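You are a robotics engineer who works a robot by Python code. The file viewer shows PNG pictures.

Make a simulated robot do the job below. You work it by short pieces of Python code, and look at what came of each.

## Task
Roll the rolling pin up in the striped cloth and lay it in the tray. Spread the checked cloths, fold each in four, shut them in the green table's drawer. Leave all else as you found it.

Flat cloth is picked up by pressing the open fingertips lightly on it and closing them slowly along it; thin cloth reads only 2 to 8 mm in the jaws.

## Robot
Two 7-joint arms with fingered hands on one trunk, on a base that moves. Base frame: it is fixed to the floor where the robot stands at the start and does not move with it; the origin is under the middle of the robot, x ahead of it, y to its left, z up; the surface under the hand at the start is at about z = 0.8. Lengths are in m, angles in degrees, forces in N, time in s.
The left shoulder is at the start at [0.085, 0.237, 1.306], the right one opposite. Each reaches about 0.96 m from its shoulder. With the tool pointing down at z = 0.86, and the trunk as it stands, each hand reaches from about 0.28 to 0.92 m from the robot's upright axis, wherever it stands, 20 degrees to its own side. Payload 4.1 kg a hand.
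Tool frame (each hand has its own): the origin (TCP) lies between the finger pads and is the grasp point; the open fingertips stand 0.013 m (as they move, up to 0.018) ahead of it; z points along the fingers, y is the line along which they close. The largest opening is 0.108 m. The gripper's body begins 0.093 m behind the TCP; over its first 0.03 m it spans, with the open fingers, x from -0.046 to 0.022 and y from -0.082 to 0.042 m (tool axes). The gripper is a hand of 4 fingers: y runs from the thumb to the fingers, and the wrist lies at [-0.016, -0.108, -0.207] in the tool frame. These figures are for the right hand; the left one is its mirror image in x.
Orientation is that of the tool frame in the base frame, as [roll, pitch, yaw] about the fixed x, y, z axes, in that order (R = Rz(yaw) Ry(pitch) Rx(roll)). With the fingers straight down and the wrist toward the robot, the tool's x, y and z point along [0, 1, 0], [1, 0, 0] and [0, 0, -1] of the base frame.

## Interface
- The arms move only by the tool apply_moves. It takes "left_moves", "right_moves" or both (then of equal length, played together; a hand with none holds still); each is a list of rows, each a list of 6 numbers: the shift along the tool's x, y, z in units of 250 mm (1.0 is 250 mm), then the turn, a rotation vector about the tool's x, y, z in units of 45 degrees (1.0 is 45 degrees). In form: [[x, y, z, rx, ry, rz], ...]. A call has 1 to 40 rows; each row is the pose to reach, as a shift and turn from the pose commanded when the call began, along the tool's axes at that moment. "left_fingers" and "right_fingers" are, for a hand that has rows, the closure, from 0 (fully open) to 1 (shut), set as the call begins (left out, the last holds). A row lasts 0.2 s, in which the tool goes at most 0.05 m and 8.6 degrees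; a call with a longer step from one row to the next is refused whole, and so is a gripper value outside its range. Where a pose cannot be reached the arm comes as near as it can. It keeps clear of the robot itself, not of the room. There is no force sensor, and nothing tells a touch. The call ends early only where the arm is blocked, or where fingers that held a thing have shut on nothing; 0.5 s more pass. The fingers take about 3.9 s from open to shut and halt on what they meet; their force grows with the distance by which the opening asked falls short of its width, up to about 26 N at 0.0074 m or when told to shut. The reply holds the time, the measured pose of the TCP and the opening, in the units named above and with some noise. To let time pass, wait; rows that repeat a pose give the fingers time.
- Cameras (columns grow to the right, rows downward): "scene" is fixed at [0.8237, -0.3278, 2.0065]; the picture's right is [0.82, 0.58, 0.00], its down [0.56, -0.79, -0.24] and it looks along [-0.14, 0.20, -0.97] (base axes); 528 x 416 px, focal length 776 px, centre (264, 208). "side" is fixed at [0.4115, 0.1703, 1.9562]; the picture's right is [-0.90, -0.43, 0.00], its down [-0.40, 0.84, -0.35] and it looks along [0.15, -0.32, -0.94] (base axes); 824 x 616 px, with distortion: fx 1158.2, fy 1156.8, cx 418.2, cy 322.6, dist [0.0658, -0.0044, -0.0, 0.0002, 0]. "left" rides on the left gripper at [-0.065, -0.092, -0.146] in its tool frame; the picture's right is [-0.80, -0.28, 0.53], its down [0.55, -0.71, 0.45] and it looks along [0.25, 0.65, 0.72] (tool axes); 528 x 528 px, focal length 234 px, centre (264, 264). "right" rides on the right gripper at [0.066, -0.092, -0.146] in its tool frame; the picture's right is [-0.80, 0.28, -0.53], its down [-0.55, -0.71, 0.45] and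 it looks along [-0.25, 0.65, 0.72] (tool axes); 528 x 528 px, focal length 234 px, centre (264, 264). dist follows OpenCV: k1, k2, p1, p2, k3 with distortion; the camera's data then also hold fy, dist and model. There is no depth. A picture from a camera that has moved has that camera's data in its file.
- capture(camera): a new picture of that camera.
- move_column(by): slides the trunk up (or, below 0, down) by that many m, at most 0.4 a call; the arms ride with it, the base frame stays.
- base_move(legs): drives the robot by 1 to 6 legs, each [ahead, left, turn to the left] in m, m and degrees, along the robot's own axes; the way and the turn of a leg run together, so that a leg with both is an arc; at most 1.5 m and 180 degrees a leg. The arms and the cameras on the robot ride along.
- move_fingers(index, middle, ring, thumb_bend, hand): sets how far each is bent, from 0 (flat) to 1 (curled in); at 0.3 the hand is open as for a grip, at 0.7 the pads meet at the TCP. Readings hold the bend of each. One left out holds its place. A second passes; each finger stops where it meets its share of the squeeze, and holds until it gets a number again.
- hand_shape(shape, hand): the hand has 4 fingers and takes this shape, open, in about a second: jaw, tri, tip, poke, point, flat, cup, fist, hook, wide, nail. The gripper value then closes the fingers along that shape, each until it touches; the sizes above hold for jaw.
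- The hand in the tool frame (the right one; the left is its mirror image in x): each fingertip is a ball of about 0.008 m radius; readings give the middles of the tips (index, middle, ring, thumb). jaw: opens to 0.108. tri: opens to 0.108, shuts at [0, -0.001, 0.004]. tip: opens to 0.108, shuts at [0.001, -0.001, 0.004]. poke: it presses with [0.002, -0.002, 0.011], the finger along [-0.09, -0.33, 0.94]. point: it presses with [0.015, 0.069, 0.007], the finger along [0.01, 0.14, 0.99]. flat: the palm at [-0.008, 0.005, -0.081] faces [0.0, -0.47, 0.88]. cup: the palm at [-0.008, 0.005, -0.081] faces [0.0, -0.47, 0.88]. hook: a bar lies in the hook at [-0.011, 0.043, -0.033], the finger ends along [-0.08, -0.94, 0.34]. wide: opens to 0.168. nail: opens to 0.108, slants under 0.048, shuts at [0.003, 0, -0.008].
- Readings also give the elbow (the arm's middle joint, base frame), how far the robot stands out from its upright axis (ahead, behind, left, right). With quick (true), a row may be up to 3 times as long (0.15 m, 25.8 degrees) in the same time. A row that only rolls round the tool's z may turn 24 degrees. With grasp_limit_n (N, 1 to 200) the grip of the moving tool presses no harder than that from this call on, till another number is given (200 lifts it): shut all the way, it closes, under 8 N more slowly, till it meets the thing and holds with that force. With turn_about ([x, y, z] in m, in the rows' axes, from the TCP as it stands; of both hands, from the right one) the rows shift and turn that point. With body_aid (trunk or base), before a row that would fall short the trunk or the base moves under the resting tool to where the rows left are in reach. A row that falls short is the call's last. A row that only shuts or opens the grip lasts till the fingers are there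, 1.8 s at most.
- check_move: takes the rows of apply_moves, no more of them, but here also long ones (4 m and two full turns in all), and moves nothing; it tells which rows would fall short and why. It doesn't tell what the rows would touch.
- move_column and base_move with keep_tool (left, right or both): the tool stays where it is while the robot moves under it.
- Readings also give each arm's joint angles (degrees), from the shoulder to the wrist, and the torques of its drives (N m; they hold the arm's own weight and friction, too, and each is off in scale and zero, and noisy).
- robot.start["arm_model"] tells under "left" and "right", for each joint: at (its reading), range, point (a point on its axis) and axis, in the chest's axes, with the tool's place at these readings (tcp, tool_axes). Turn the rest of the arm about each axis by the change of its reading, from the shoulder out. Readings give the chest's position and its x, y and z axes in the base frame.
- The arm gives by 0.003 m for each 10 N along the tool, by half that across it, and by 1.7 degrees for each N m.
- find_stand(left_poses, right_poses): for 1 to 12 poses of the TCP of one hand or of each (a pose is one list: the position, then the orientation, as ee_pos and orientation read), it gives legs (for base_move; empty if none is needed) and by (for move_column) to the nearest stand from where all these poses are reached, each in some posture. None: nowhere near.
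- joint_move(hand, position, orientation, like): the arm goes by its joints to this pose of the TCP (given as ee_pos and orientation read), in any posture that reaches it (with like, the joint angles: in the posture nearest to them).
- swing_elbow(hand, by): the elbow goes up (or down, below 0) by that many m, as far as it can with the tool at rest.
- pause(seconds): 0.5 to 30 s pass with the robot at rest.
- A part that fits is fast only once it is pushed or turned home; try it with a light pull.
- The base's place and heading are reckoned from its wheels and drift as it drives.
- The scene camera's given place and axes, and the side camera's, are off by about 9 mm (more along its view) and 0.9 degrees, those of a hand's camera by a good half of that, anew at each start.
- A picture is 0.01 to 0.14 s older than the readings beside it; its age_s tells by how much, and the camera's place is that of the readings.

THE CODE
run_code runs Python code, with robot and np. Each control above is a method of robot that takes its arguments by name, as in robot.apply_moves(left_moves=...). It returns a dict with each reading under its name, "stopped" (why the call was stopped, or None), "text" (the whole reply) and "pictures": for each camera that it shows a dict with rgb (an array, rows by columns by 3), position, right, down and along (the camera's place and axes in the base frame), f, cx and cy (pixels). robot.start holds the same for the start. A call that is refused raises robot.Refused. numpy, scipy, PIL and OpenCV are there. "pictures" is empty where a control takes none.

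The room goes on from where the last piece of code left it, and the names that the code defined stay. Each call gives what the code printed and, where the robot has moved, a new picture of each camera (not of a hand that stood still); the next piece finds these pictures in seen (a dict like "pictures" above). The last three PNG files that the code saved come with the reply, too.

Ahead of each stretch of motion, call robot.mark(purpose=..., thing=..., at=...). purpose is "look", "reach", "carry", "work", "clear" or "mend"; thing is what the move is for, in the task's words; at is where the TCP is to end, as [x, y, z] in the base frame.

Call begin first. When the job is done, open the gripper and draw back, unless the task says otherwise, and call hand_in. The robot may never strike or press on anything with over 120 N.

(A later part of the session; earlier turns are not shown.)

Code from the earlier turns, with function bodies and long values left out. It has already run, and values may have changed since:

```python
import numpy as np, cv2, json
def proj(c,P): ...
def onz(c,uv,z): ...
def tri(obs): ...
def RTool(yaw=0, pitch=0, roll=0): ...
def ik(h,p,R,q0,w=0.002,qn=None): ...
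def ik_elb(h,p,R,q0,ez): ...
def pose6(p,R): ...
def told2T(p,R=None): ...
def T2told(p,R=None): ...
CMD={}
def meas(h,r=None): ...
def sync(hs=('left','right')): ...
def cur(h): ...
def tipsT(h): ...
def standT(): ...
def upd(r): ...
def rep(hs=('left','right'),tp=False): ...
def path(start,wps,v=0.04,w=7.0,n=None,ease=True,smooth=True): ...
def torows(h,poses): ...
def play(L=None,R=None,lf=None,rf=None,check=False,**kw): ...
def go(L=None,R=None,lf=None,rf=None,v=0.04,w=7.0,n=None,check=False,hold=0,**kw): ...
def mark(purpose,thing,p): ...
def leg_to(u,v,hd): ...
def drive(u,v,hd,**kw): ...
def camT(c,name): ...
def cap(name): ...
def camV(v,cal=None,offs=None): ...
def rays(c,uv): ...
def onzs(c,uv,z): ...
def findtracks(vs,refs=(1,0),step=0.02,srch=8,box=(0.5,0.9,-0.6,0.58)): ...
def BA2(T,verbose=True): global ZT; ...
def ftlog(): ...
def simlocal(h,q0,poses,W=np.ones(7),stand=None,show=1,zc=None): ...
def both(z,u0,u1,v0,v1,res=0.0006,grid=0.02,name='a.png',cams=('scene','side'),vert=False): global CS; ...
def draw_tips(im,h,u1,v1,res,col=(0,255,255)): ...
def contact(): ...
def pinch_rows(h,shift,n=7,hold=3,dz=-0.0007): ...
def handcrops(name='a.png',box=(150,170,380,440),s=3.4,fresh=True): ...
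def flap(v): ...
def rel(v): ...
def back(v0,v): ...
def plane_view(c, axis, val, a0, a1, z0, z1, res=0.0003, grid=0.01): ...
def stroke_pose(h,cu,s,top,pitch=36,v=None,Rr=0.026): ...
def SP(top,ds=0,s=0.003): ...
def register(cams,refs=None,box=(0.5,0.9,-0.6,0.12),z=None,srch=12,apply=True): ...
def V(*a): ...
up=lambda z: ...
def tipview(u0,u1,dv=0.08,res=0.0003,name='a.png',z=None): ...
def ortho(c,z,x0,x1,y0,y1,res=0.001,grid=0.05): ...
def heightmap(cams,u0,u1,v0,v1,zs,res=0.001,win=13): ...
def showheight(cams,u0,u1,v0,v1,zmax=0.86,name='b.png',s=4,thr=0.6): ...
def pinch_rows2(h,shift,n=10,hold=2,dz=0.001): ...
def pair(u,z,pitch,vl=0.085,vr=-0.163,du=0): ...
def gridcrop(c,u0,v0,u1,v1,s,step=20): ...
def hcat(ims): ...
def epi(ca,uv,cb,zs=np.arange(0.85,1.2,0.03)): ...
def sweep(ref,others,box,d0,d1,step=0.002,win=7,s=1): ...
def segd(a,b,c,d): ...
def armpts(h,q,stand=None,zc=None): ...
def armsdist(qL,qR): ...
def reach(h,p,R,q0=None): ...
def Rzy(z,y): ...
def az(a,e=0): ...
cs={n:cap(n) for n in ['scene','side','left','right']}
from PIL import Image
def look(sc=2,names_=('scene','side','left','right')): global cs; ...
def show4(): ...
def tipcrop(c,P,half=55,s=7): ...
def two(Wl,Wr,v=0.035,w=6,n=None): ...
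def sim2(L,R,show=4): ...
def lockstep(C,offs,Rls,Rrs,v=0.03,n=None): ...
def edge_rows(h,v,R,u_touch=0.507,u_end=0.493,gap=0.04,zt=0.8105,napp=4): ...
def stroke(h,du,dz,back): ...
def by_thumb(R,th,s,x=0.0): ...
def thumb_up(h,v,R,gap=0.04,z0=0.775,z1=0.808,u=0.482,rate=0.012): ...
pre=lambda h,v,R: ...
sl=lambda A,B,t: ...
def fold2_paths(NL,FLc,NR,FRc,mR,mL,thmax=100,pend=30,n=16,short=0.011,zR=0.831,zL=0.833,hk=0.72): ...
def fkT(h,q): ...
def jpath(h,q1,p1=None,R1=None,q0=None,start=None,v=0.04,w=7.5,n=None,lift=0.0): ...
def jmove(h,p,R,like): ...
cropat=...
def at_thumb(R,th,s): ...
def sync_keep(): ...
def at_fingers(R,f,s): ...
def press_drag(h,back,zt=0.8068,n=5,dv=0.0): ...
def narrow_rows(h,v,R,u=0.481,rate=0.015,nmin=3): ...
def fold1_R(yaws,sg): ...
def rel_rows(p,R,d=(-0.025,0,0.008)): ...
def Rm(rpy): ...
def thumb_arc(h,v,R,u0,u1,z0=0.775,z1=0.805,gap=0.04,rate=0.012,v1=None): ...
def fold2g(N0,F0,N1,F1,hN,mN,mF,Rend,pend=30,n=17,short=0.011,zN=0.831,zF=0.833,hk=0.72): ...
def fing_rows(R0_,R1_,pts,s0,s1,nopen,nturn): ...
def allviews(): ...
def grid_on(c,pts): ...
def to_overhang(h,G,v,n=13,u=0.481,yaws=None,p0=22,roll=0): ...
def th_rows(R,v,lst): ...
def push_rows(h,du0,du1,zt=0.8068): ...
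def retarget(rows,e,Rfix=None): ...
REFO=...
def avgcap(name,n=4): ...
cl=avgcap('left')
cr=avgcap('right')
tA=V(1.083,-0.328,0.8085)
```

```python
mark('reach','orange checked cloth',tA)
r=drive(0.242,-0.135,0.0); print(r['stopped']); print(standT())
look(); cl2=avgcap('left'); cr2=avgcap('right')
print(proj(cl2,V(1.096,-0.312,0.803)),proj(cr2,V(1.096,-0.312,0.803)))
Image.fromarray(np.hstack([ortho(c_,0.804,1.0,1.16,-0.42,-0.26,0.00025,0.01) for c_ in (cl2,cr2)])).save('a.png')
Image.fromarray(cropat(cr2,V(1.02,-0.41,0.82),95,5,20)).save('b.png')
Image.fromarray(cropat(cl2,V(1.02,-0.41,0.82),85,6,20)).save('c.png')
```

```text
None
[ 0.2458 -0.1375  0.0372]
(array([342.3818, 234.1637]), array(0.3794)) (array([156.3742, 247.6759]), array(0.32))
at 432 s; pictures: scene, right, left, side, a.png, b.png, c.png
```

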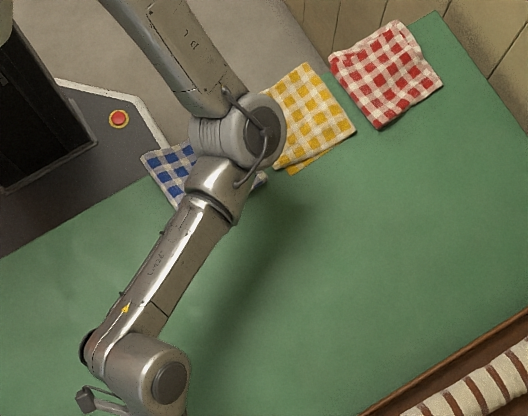

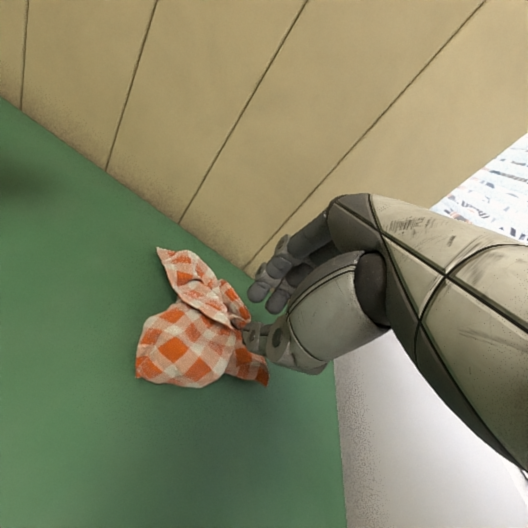

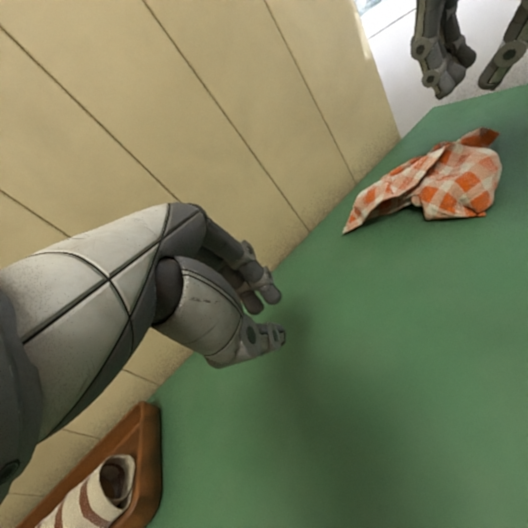

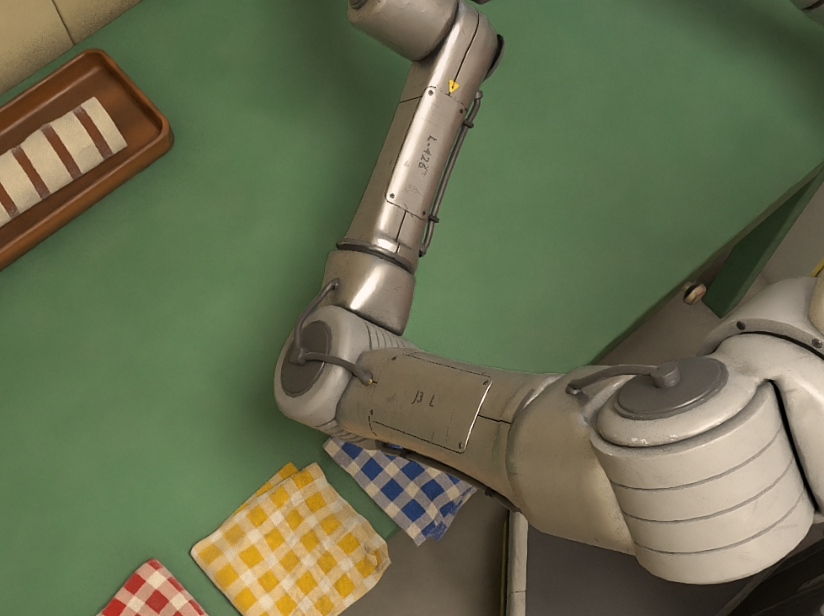

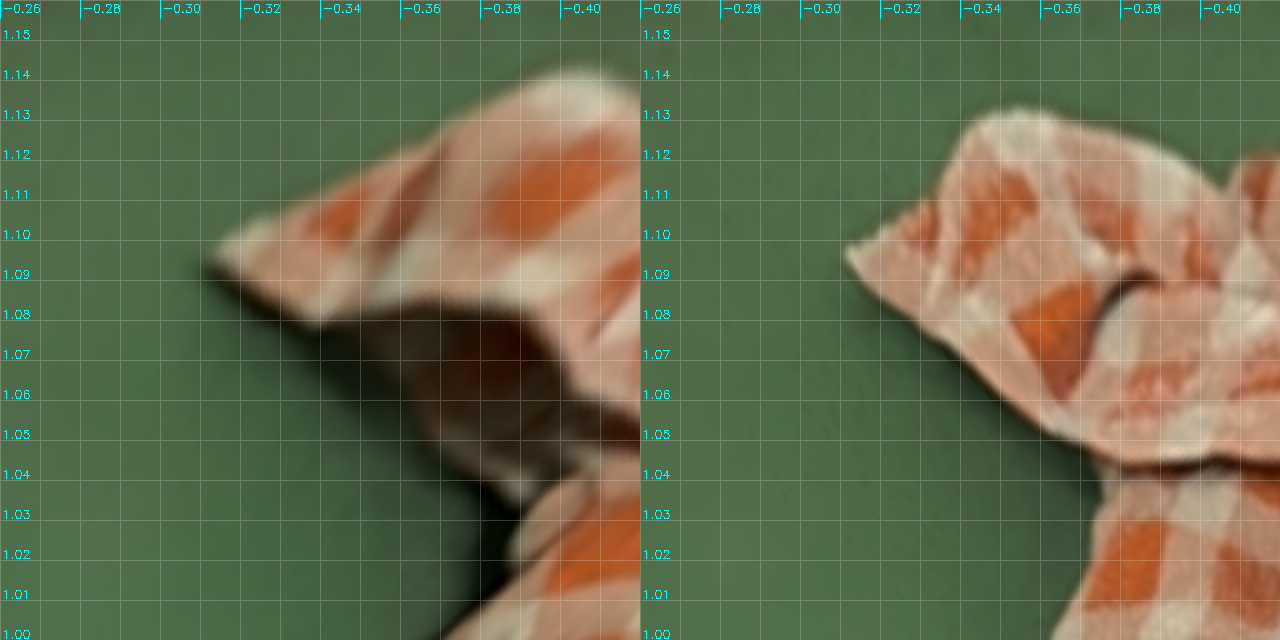

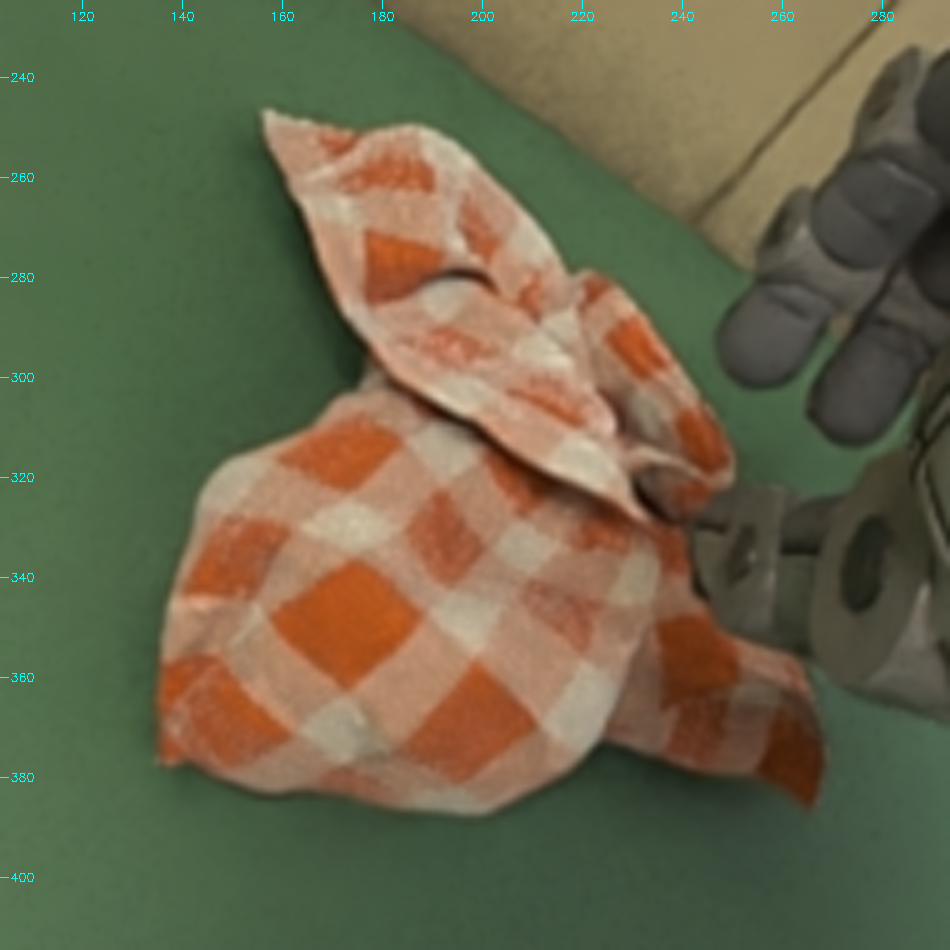

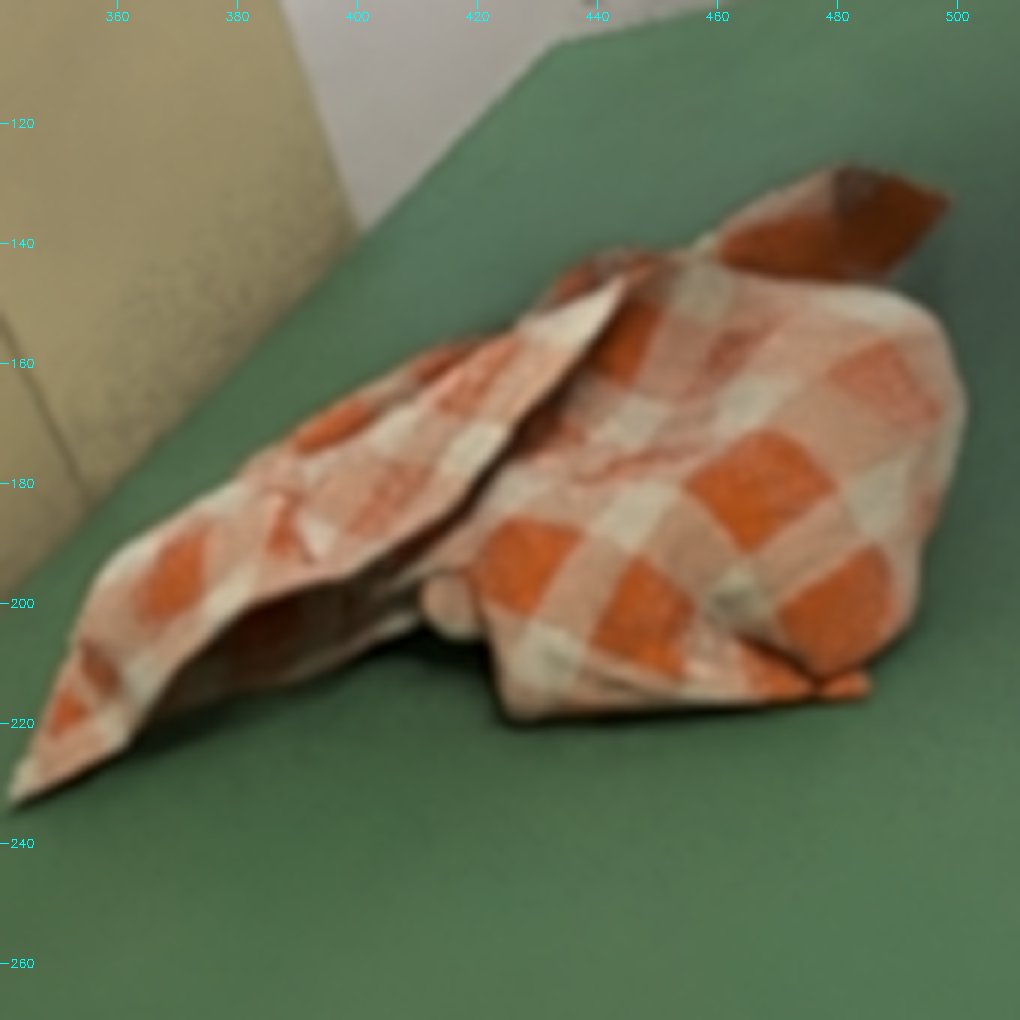

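```python
tA=V(1.088,-0.329,0.8085); TPR=RTool(6,22); pR=at_thumb(TPR,tA,0.016)
Wr=[(V(1.05,-0.355,0.912),TPR),(pR+V(-0.003,0.005,0.035),TPR),(pR,TPR)]
Wl=[(V(0.80,0.04,0.925),RTool(-20,20))]
L,R=two(Wl,Wr,v=0.028)
R+=[R[-1]]; L+=[L[-1]]
sim2(L,R,show=4)
r=play(L=L,R=R,check=True)
if 'every row is in reach' in r['text']:
    mark('reach','orange checked cloth',R[-1][0])
    r=play(L=L,R=R)
    rep(['left','right'],True); print(tipsT('right')[3])
    look()
    Image.fromarray(cs['right']['rgb'][230:500,130:400]).resize((1080,1080),Image.LANCZOS).save('a.png')
```

```text
0 [ 0.941 -0.139  0.924] err 0.000 [ 37  20 -51  94   6 -59  46] elb [0.576 0.182 1.023]
4 [ 0.879 -0.061  0.924] err 0.000 [ 27  30 -49 111   3 -60  47] elb [0.512 0.259 1.008]
8 [0.818 0.017 0.925] err 0.000 [ 15  41 -45 123   1 -56  48] elb [0.434 0.331 1.014]
11 [0.8   0.04  0.925] err 0.000 [ 11  44 -43 125   1 -54  48] elb [0.408 0.349 1.021]
0 [ 0.978 -0.422  0.929] err 0.000 [ 23  18  -9  95  10 -61  15] elb [ 0.5   -0.475  0.976]
4 [ 1.048 -0.357  0.913] err 0.000 [ 30  11 -12  79   4 -48  17] elb [ 0.544 -0.425  0.992]
8 [ 1.1   -0.323  0.845] err 0.000 [ 39   6 -11  51  -2 -30  20] elb [ 0.588 -0.378  1.023]
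11 [ 1.102 -0.328  0.817] err 0.000 [ 40   5 -11  44  -2 -24  20] elb [ 0.594 -0.373  1.028]
min arm dist 0.291
every row is in reach
left fingertips at the last pose, as now bent (base frame): [[0.753, -0.301, 0.927], [0.766, -0.287, 0.927], [0.778, -0.274, 0.931], [0.738, -0.274, 0.917]]
right fingertips at the last pose, as now bent (base frame): [[0.899, -0.736, 0.821], [0.893, -0.755, 0.821], [0.886, -0.771, 0.824], [0.868, -0.736, 0.81]]
t 435.0 stand [ 0.246 -0.137  0.037] chest z 1.3003
left p [0.799  0.0405 0.9259] err mm [-1.   0.5  0.9] deg [-0.2 -0.   0.1] gap 0.0145 bend [0.64, 0.64, 0.64, 0.65] elb [0.406 0.349 1.018]
   q [10.8, 43.6, -42.7, 125.9, 0.3, -54.5, 47.5] tq [12.69, 7.43, 6.32, 6.63, -1.43, 0.76, 0.09]
   tips [[-0.0089, 0.0155, 0.0046], [0.0098, 0.0146, 0.004], [0.0282, 0.0158, -0.0001], [0.0005, -0.016, 0.0027]] z [0.9269 0.9271 0.9313 0.9179]
right p [ 1.1009 -0.3265  0.8189] err mm [-0.7  1.1  1.6] deg [-0.   0.1 -0.2] gap 0.0163 bend [0.65, 0.65, 0.65, 0.64] elb [ 0.593 -0.389  1.025]
   q [39.5, 8.4, -17.4, 46.3, -2.7, -24.5, 27.5] tq [14.47, 2.71, 2.19, 5.95, -1.13, 0.58, -0.1]
   tips [[0.0093, 0.0149, 0.0049], [-0.0098, 0.0157, 0.0044], [-0.028, 0.015, -0.0002], [-0.0004, -0.0147, 0.003]] z [0.8199 0.8207 0.8247 0.8106]
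[ 1.0885 -0.3281  0.8106]
at 435 s; pictures: scene, right, left, side, a.png
```

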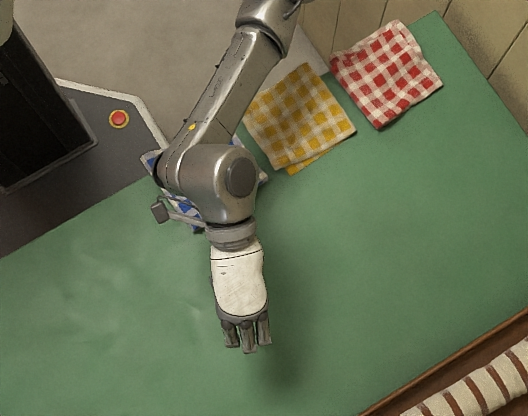

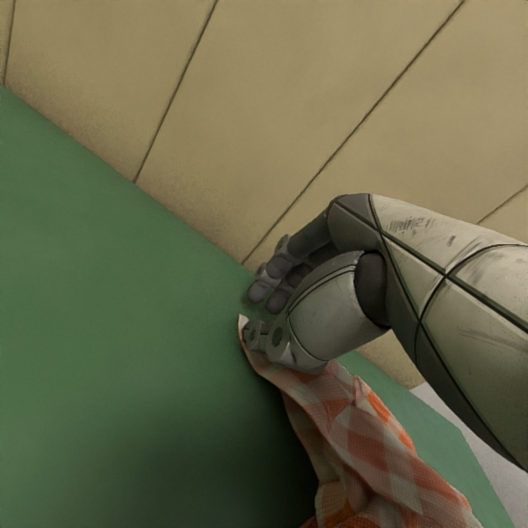

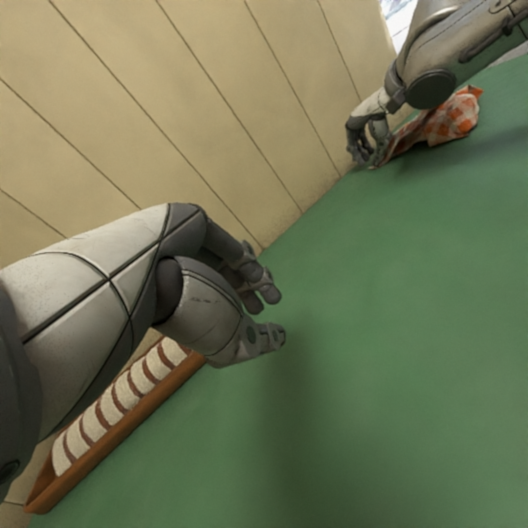

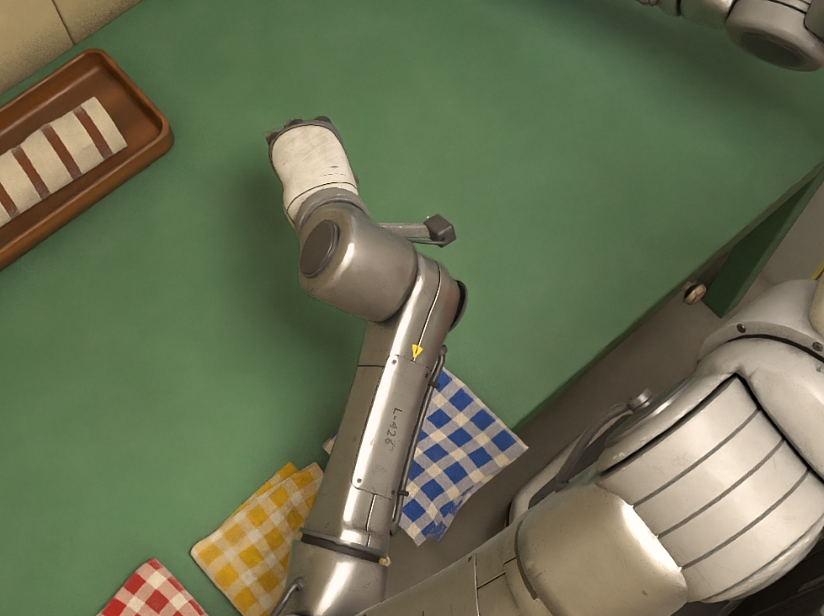

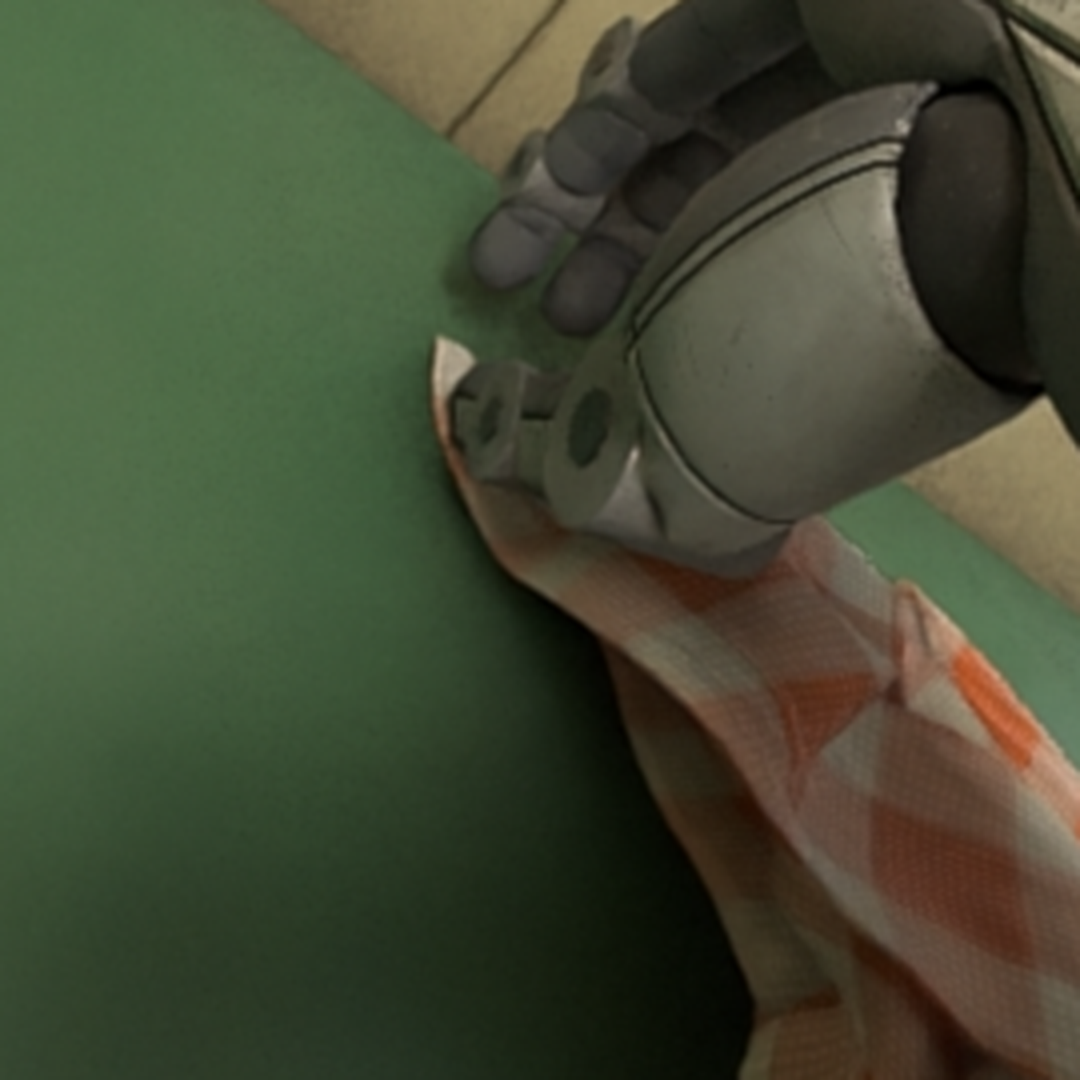

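```python
pr,Rr=cur('right')
W=[(pr+V(-0.006,0.08,0),Rr),(pr+V(-0.07,0.15,0),RTool(10,22)),(pr+V(-0.21,0.165,0),RTool(14,22))]
R=path(cur('right'),W,v=0.03)
print(len(R)); sim2(None,R,show=4)
r=play(R=R,check=True)
if 'every row is in reach' in r['text']:
    mark('work','orange checked cloth',R[-1][0])
    r=play(R=R)
    rep(['right'],True); print(tipsT('right')[3])
    look()
    Image.fromarray(np.hstack([cs['left']['rgb'],cs['right']['rgb']])).resize((1584,792),Image.LANCZOS).save('c.png')
```

```text
13
0 [ 1.101 -0.313  0.817] err 0.000 [ 41   6 -17  43  -5 -23  29] elb [ 0.596 -0.376  1.029]
4 [ 1.075 -0.209  0.817] err 0.000 [ 39  -3 -14  45 -20 -26  35] elb [ 0.576 -0.318  1.017]
8 [ 0.978 -0.168  0.817] err 0.000 [ 23  -5 -21  71 -19 -37  28] elb [ 0.487 -0.322  0.958]
12 [ 0.892 -0.163  0.817] err 0.000 [ 10  -4 -27  88 -20 -42  25] elb [ 0.409 -0.334  0.929]
min arm dist 0.244
every row is in reach
right fingertips at the last pose, as now bent (base frame): [[0.77, -0.5, 0.82], [0.767, -0.519, 0.82], [0.762, -0.536, 0.824], [0.74, -0.504, 0.81]]
t 438.1 stand [ 0.246 -0.137  0.037] chest z 1.3007
right p [ 0.8915 -0.1621  0.8196] err mm [-0.1  0.4  2.3] deg [ 0.  -0.2 -0.1] gap 0.0154 bend [0.65, 0.65, 0.65, 0.65] elb [ 0.463 -0.435  0.949]
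   q [18.4, 13.7, -46.3, 88.8, -21.5, -46.4, 53.9] tq [8.7, -0.63, 2.77, 5.18, -0.91, 0.12, -0.14]
   tips [[0.0093, 0.0149, 0.0049], [-0.0098, 0.0157, 0.0044], [-0.028, 0.015, -0.0002], [-0.0004, -0.0147, 0.003]] z [0.8207 0.8215 0.8255 0.8113]
[ 0.8795 -0.1655  0.8113]
at 438 s; pictures: scene, right, side, c.png
```

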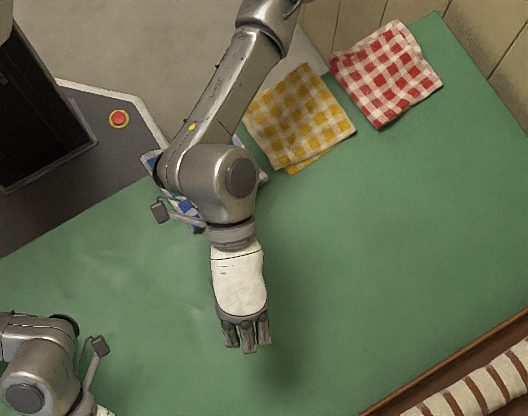

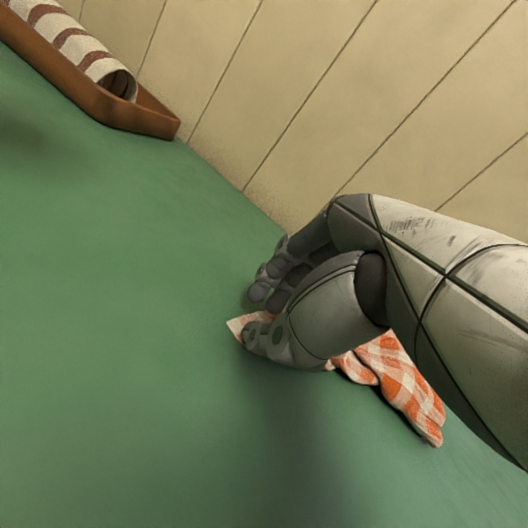

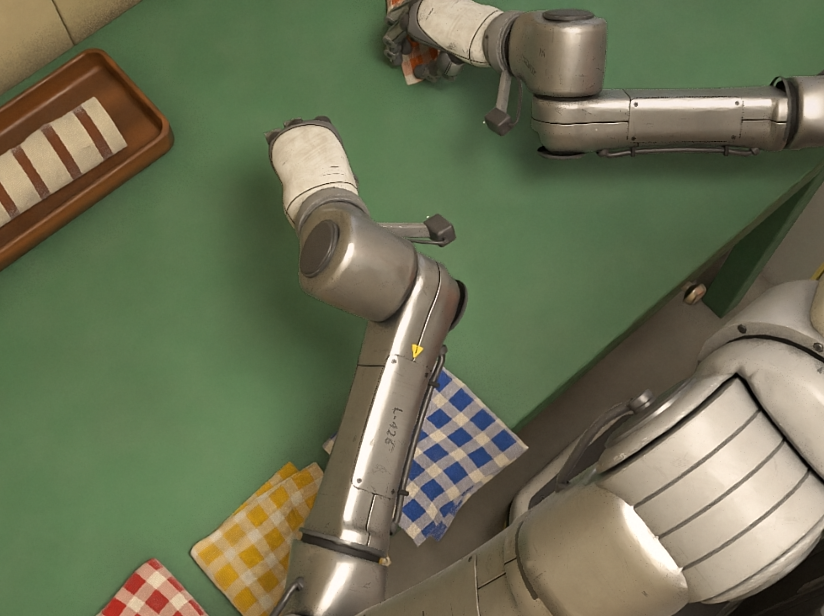

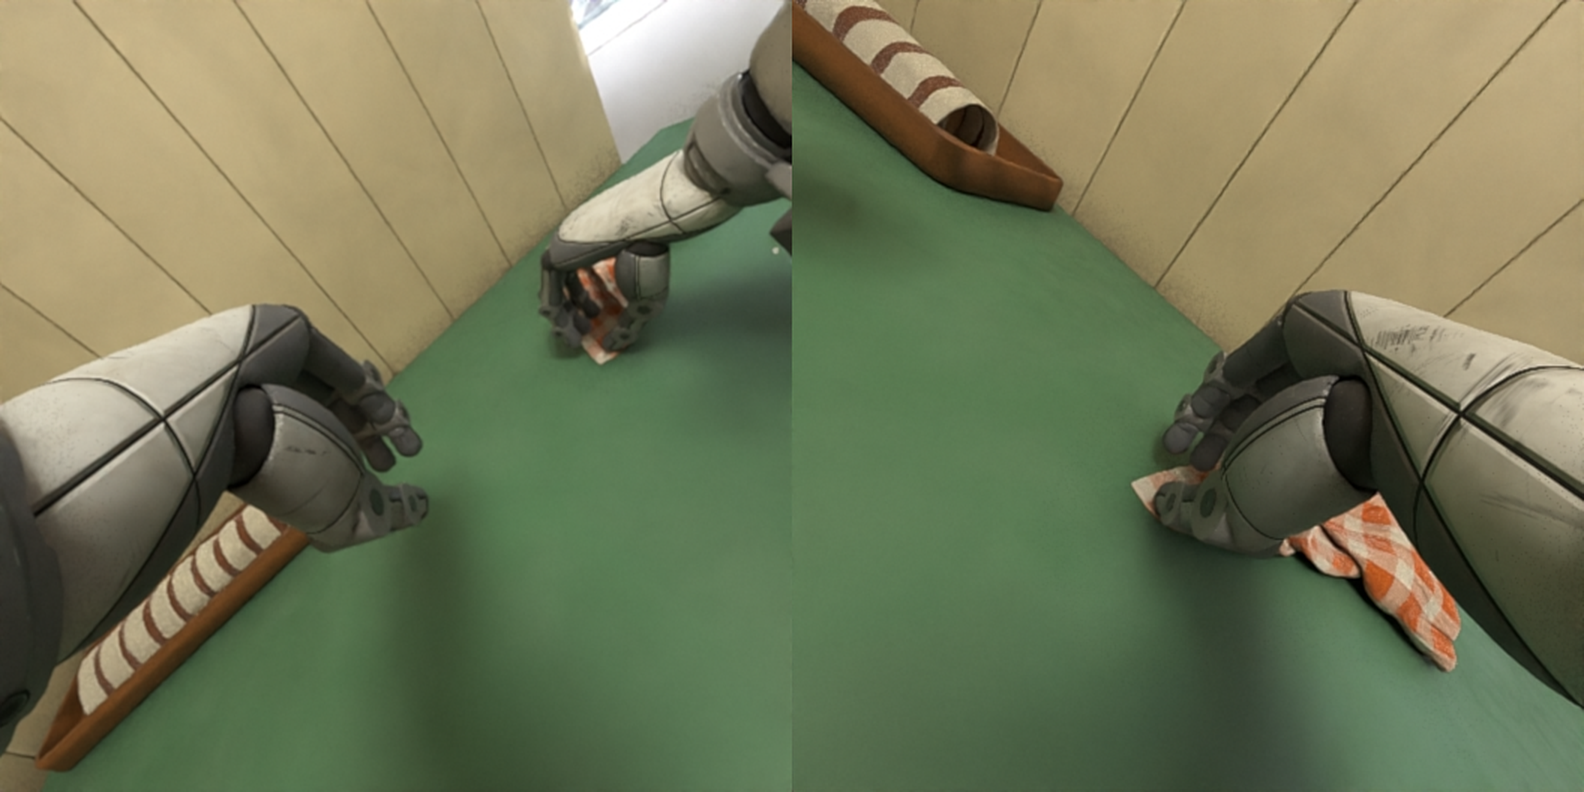

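```python
mark('work','orange checked cloth',V(0.62,-0.162,0.818))
dzc=cur('right')[0][2]
r=drive(-0.027,-0.136,0.0); print(r['stopped'])
p_,R_=cur('right'); p_[2]=dzc; CMD['right']=T2told(p_,R_)
rep(['left','right'],True); print(tipsT('right')[3])
look()
Image.fromarray(np.hstack([ortho(cs[k],0.812,0.54,1.0,-0.48,-0.04,0.0006,0.02) for k in ['side','left']])).save('a.png')
Image.fromarray(np.hstack([cs['left']['rgb'],cs['right']['rgb']])).resize((1584,792),Image.LANCZOS).save('c.png')
```

```text
None
t 440.5 stand [-0.026 -0.135  0.337] chest z 1.3007
left p [0.5292 0.0435 0.9258] err mm [0. 0. 0.] deg [0. 0. 0.] gap 0.0145 bend [0.64, 0.64, 0.64, 0.65] elb [0.135 0.35  1.018]
   q [10.9, 43.5, -42.7, 125.8, 0.4, -54.5, 47.5] tq [12.0, 8.42, 5.96, 7.24, -1.37, 0.78, 0.11]
   tips [[-0.0089, 0.0155, 0.0046], [0.0098, 0.0146, 0.004], [0.0282, 0.0158, -0.0001], [0.0005, -0.016, 0.0027]] z [0.9268 0.927  0.9312 0.9178]
right p [ 0.6221 -0.1584  0.8186] err mm [-0.   0.   1.3] deg [-0.  0.  0.] gap 0.0163 bend [0.65, 0.64, 0.65, 0.64] elb [ 0.195 -0.433  0.949]
   q [18.4, 13.7, -46.3, 88.7, -21.4, -46.5, 53.9] tq [8.46, -1.01, 3.82, 5.32, -1.43, 0.37, -0.11]
   tips [[0.0085, 0.0149, 0.0042], [-0.0098, 0.0157, 0.0044], [-0.028, 0.015, -0.0002], [-0.0004, -0.0147, 0.003]] z [0.8203 0.8204 0.8244 0.8103]
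[ 0.6101 -0.1618  0.8103]
at 441 s; pictures: scene, right, left, side, a.png, c.png
```

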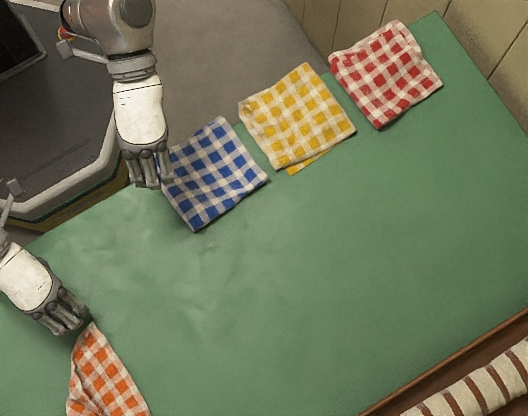

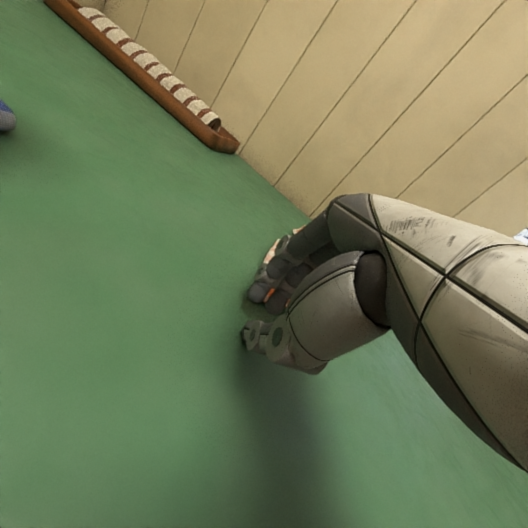

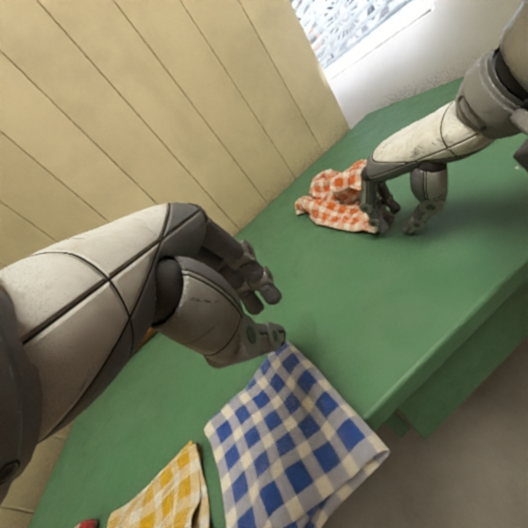

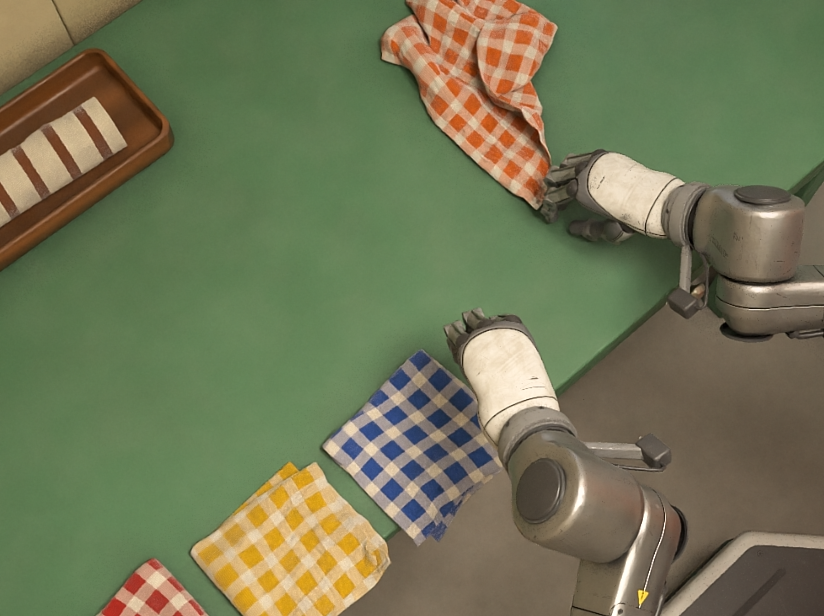

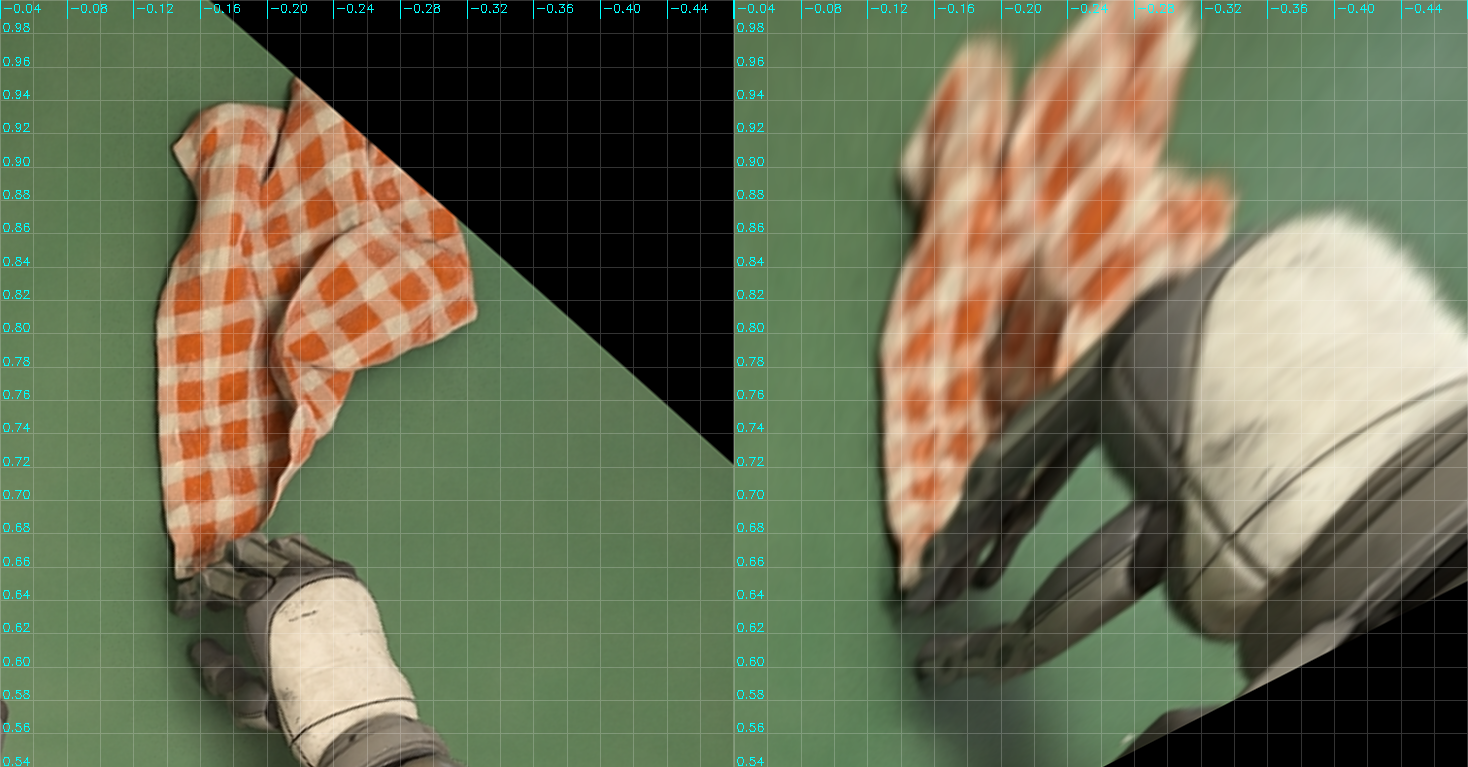

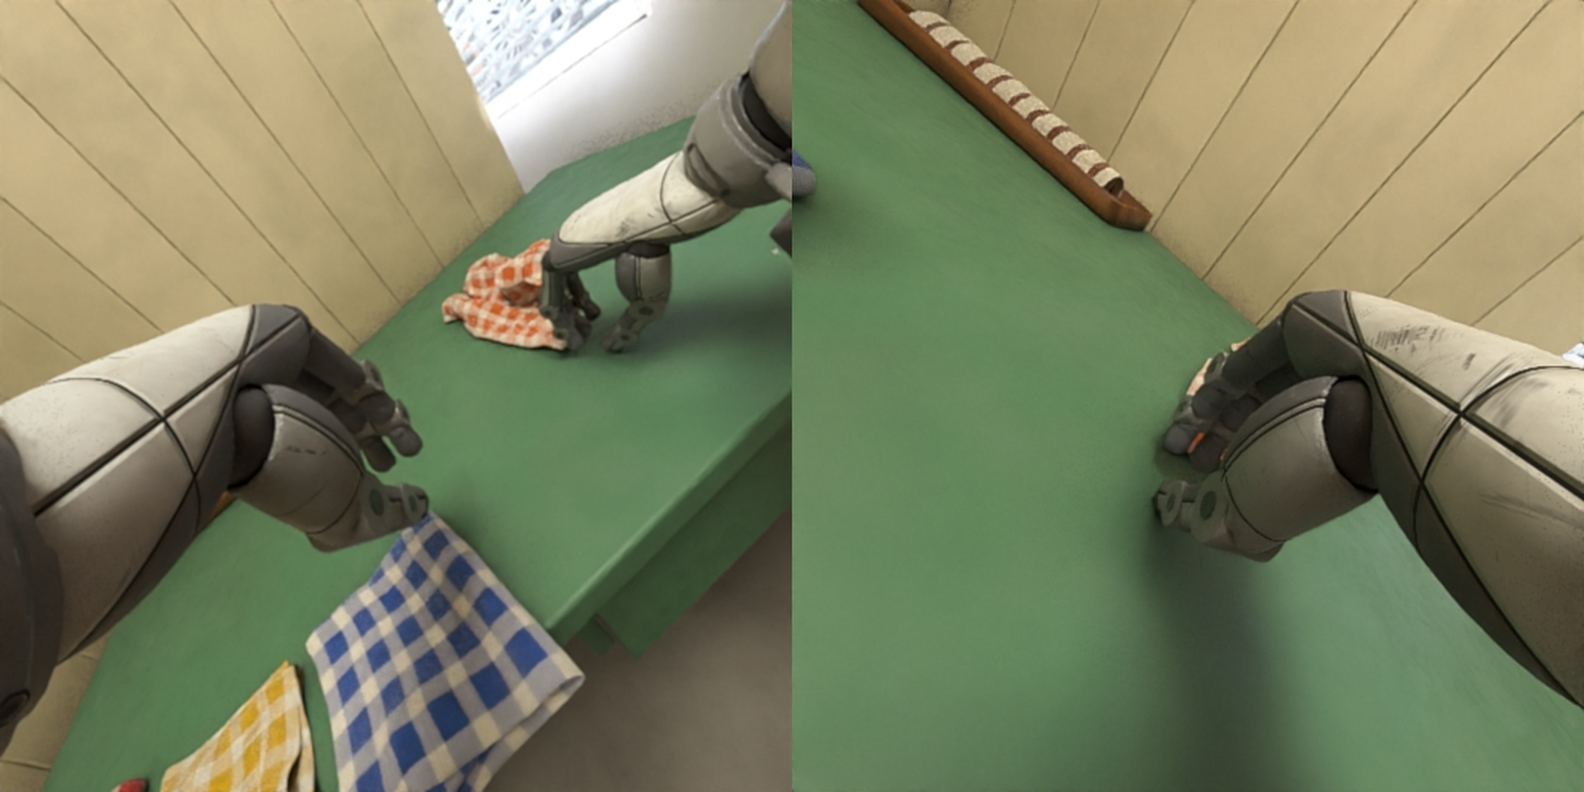

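```python
sd=avgcap('side'); cl=avgcap('left')
Image.fromarray(gridcrop(sd,360,0,580,220,5,20)).save('a.png')
Image.fromarray(gridcrop(cl,285,150,400,245,10,10)).save('b.png')
```

```text
at 441 s; pictures: a.png, b.png
```

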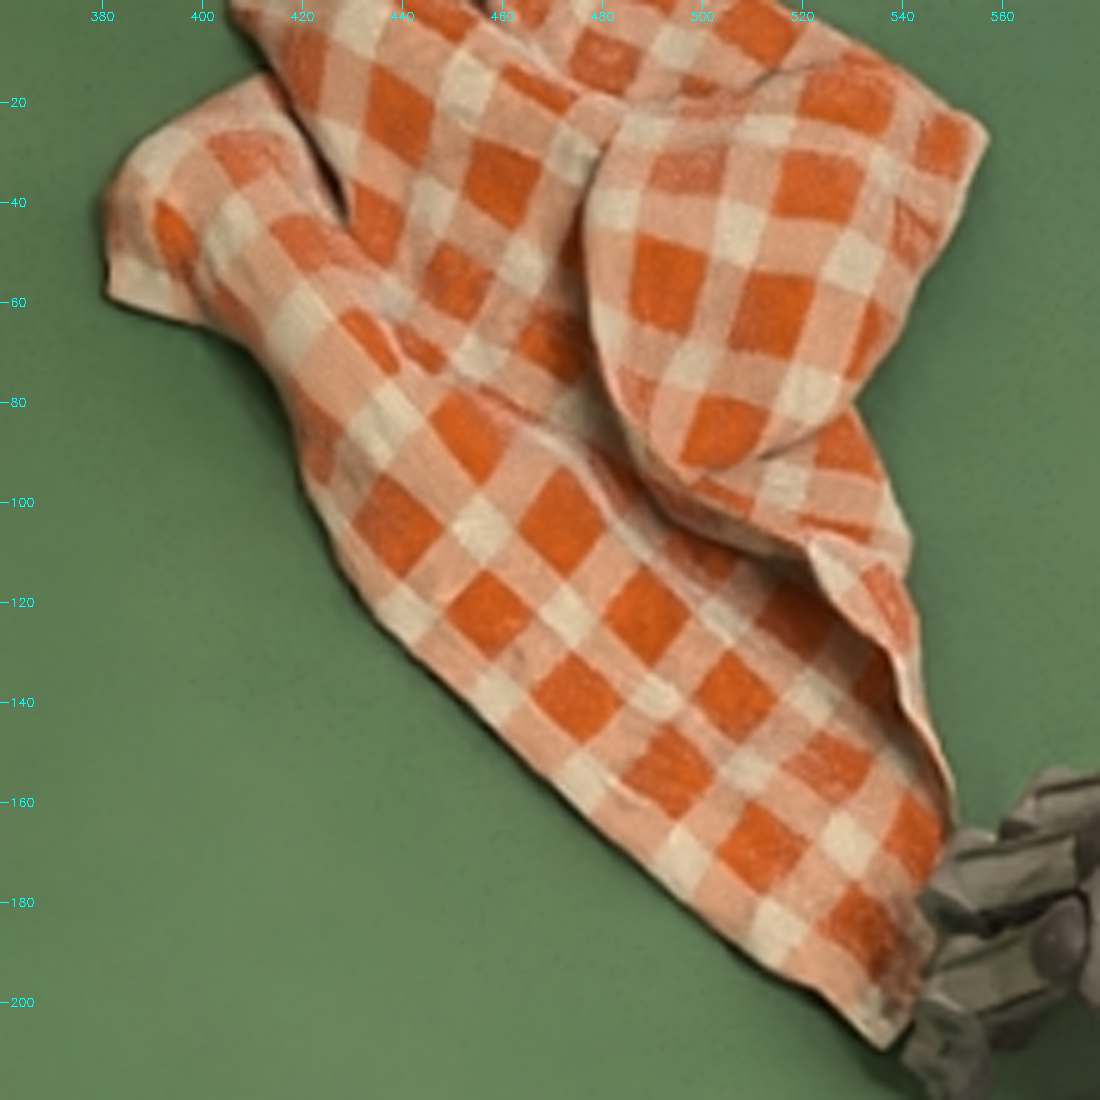

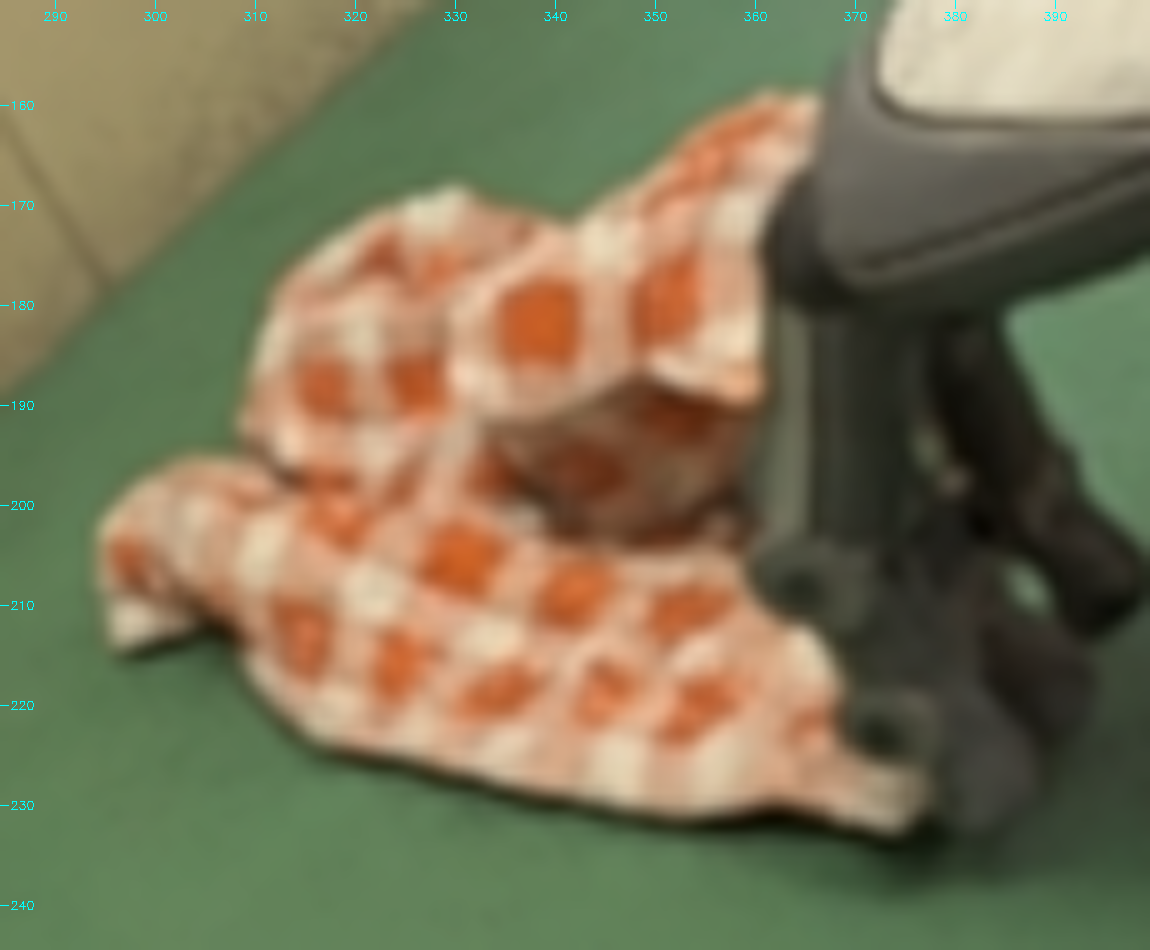

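```python
sync(); pr,Rr=cur('right'); TPR=RTool(14,22)
tA=V(0.688,-0.172,0.8080); pA=at_thumb(TPR,tA,0.0155)
R1=path(cur('right'),[(pr+V(0.004,0,0.022),TPR),(pA+V(-0.018,0.003,0.024),TPR),(pA,TPR)],v=0.022)
R1+=[R1[-1]]
mark('mend','orange checked cloth',pA)
r=play(R=R1); rep(['right'],True); print(tipsT('right')[3])
pB=at_thumb(TPR,V(0.520,-0.280,0.8080),0.0155)
R=path(cur('right'),[((pA*0.5+pB*0.5)+V(-0.012,0.018,0),TPR),(pB,TPR)],v=0.024)
sim2(None,R,show=4)
mark('work','orange checked cloth',pB)
r=play(R=R); rep(['right'],True); print(tipsT('right')[3])
look(); sd=avgcap('side')
Image.fromarray(np.hstack([ortho(cs[k],0.810,0.44,0.92,-0.46,-0.02,0.0006,0.02) for k in ['side','scene']])).save('a.png')
Image.fromarray(np.hstack([cs['left']['rgb'],cs['right']['rgb']])).resize((1584,792),Image.LANCZOS).save('c.png')
```

```text
t 442.3 stand [-0.026 -0.135  0.337] chest z 1.3005
right p [ 0.7003 -0.1687  0.8192] err mm [-0.5  0.1  2.6] deg [ 0.1 -0.1  0.2] gap 0.0147 bend [0.65, 0.64, 0.65, 0.65] elb [ 0.253 -0.418  0.975]
   q [27.6, 12.7, -43.9, 75.1, -15.4, -39.6, 53.2] tq [11.43, -0.33, 4.16, 4.72, -1.09, 0.3, -0.1]
   tips [[0.0085, 0.0149, 0.0042], [-0.0098, 0.0157, 0.0044], [-0.028, 0.015, -0.0002], [-0.0004, -0.0147, 0.003]] z [0.8209 0.821  0.825  0.8109]
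[ 0.6883 -0.1721  0.8109]
0 [ 0.689 -0.171  0.817] err 0.000 [ 27  13 -44  76 -16 -40  53] elb [ 0.244 -0.421  0.972]
4 [ 0.611 -0.202  0.817] err 0.000 [ 16  18 -45  93 -19 -45  53] elb [ 0.177 -0.466  0.95 ]
8 [ 0.547 -0.257  0.817] err 0.000 [  6  26 -44 105 -20 -45  52] elb [ 0.113 -0.521  0.951]
10 [ 0.533 -0.277  0.817] err 0.000 [  4  29 -43 107 -20 -44  53] elb [ 0.096 -0.538  0.956]
min arm dist 0.27
t 444.9 stand [-0.026 -0.135  0.337] chest z 1.3006
right p [ 0.5339 -0.2755  0.8193] err mm [1.  1.3 2.7] deg [ 0.3 -0.2  0.2] gap 0.0168 bend [0.65, 0.64, 0.65, 0.63] elb [ 0.097 -0.539  0.956]
   q [3.6, 28.8, -43.3, 107.7, -19.9, -43.7, 52.6] tq [4.48, 4.25, 3.47, 4.06, -0.78, -0.61, -0.3]
   tips [[0.0085, 0.0149, 0.0042], [-0.0098, 0.0157, 0.0044], [-0.028, 0.015, -0.0002], [-0.0005, -0.0159, 0.0031]] z [0.8211 0.8212 0.8251 0.8104]
[ 0.5209 -0.2793  0.8104]
at 445 s; pictures: scene, right, side, a.png, c.png
```

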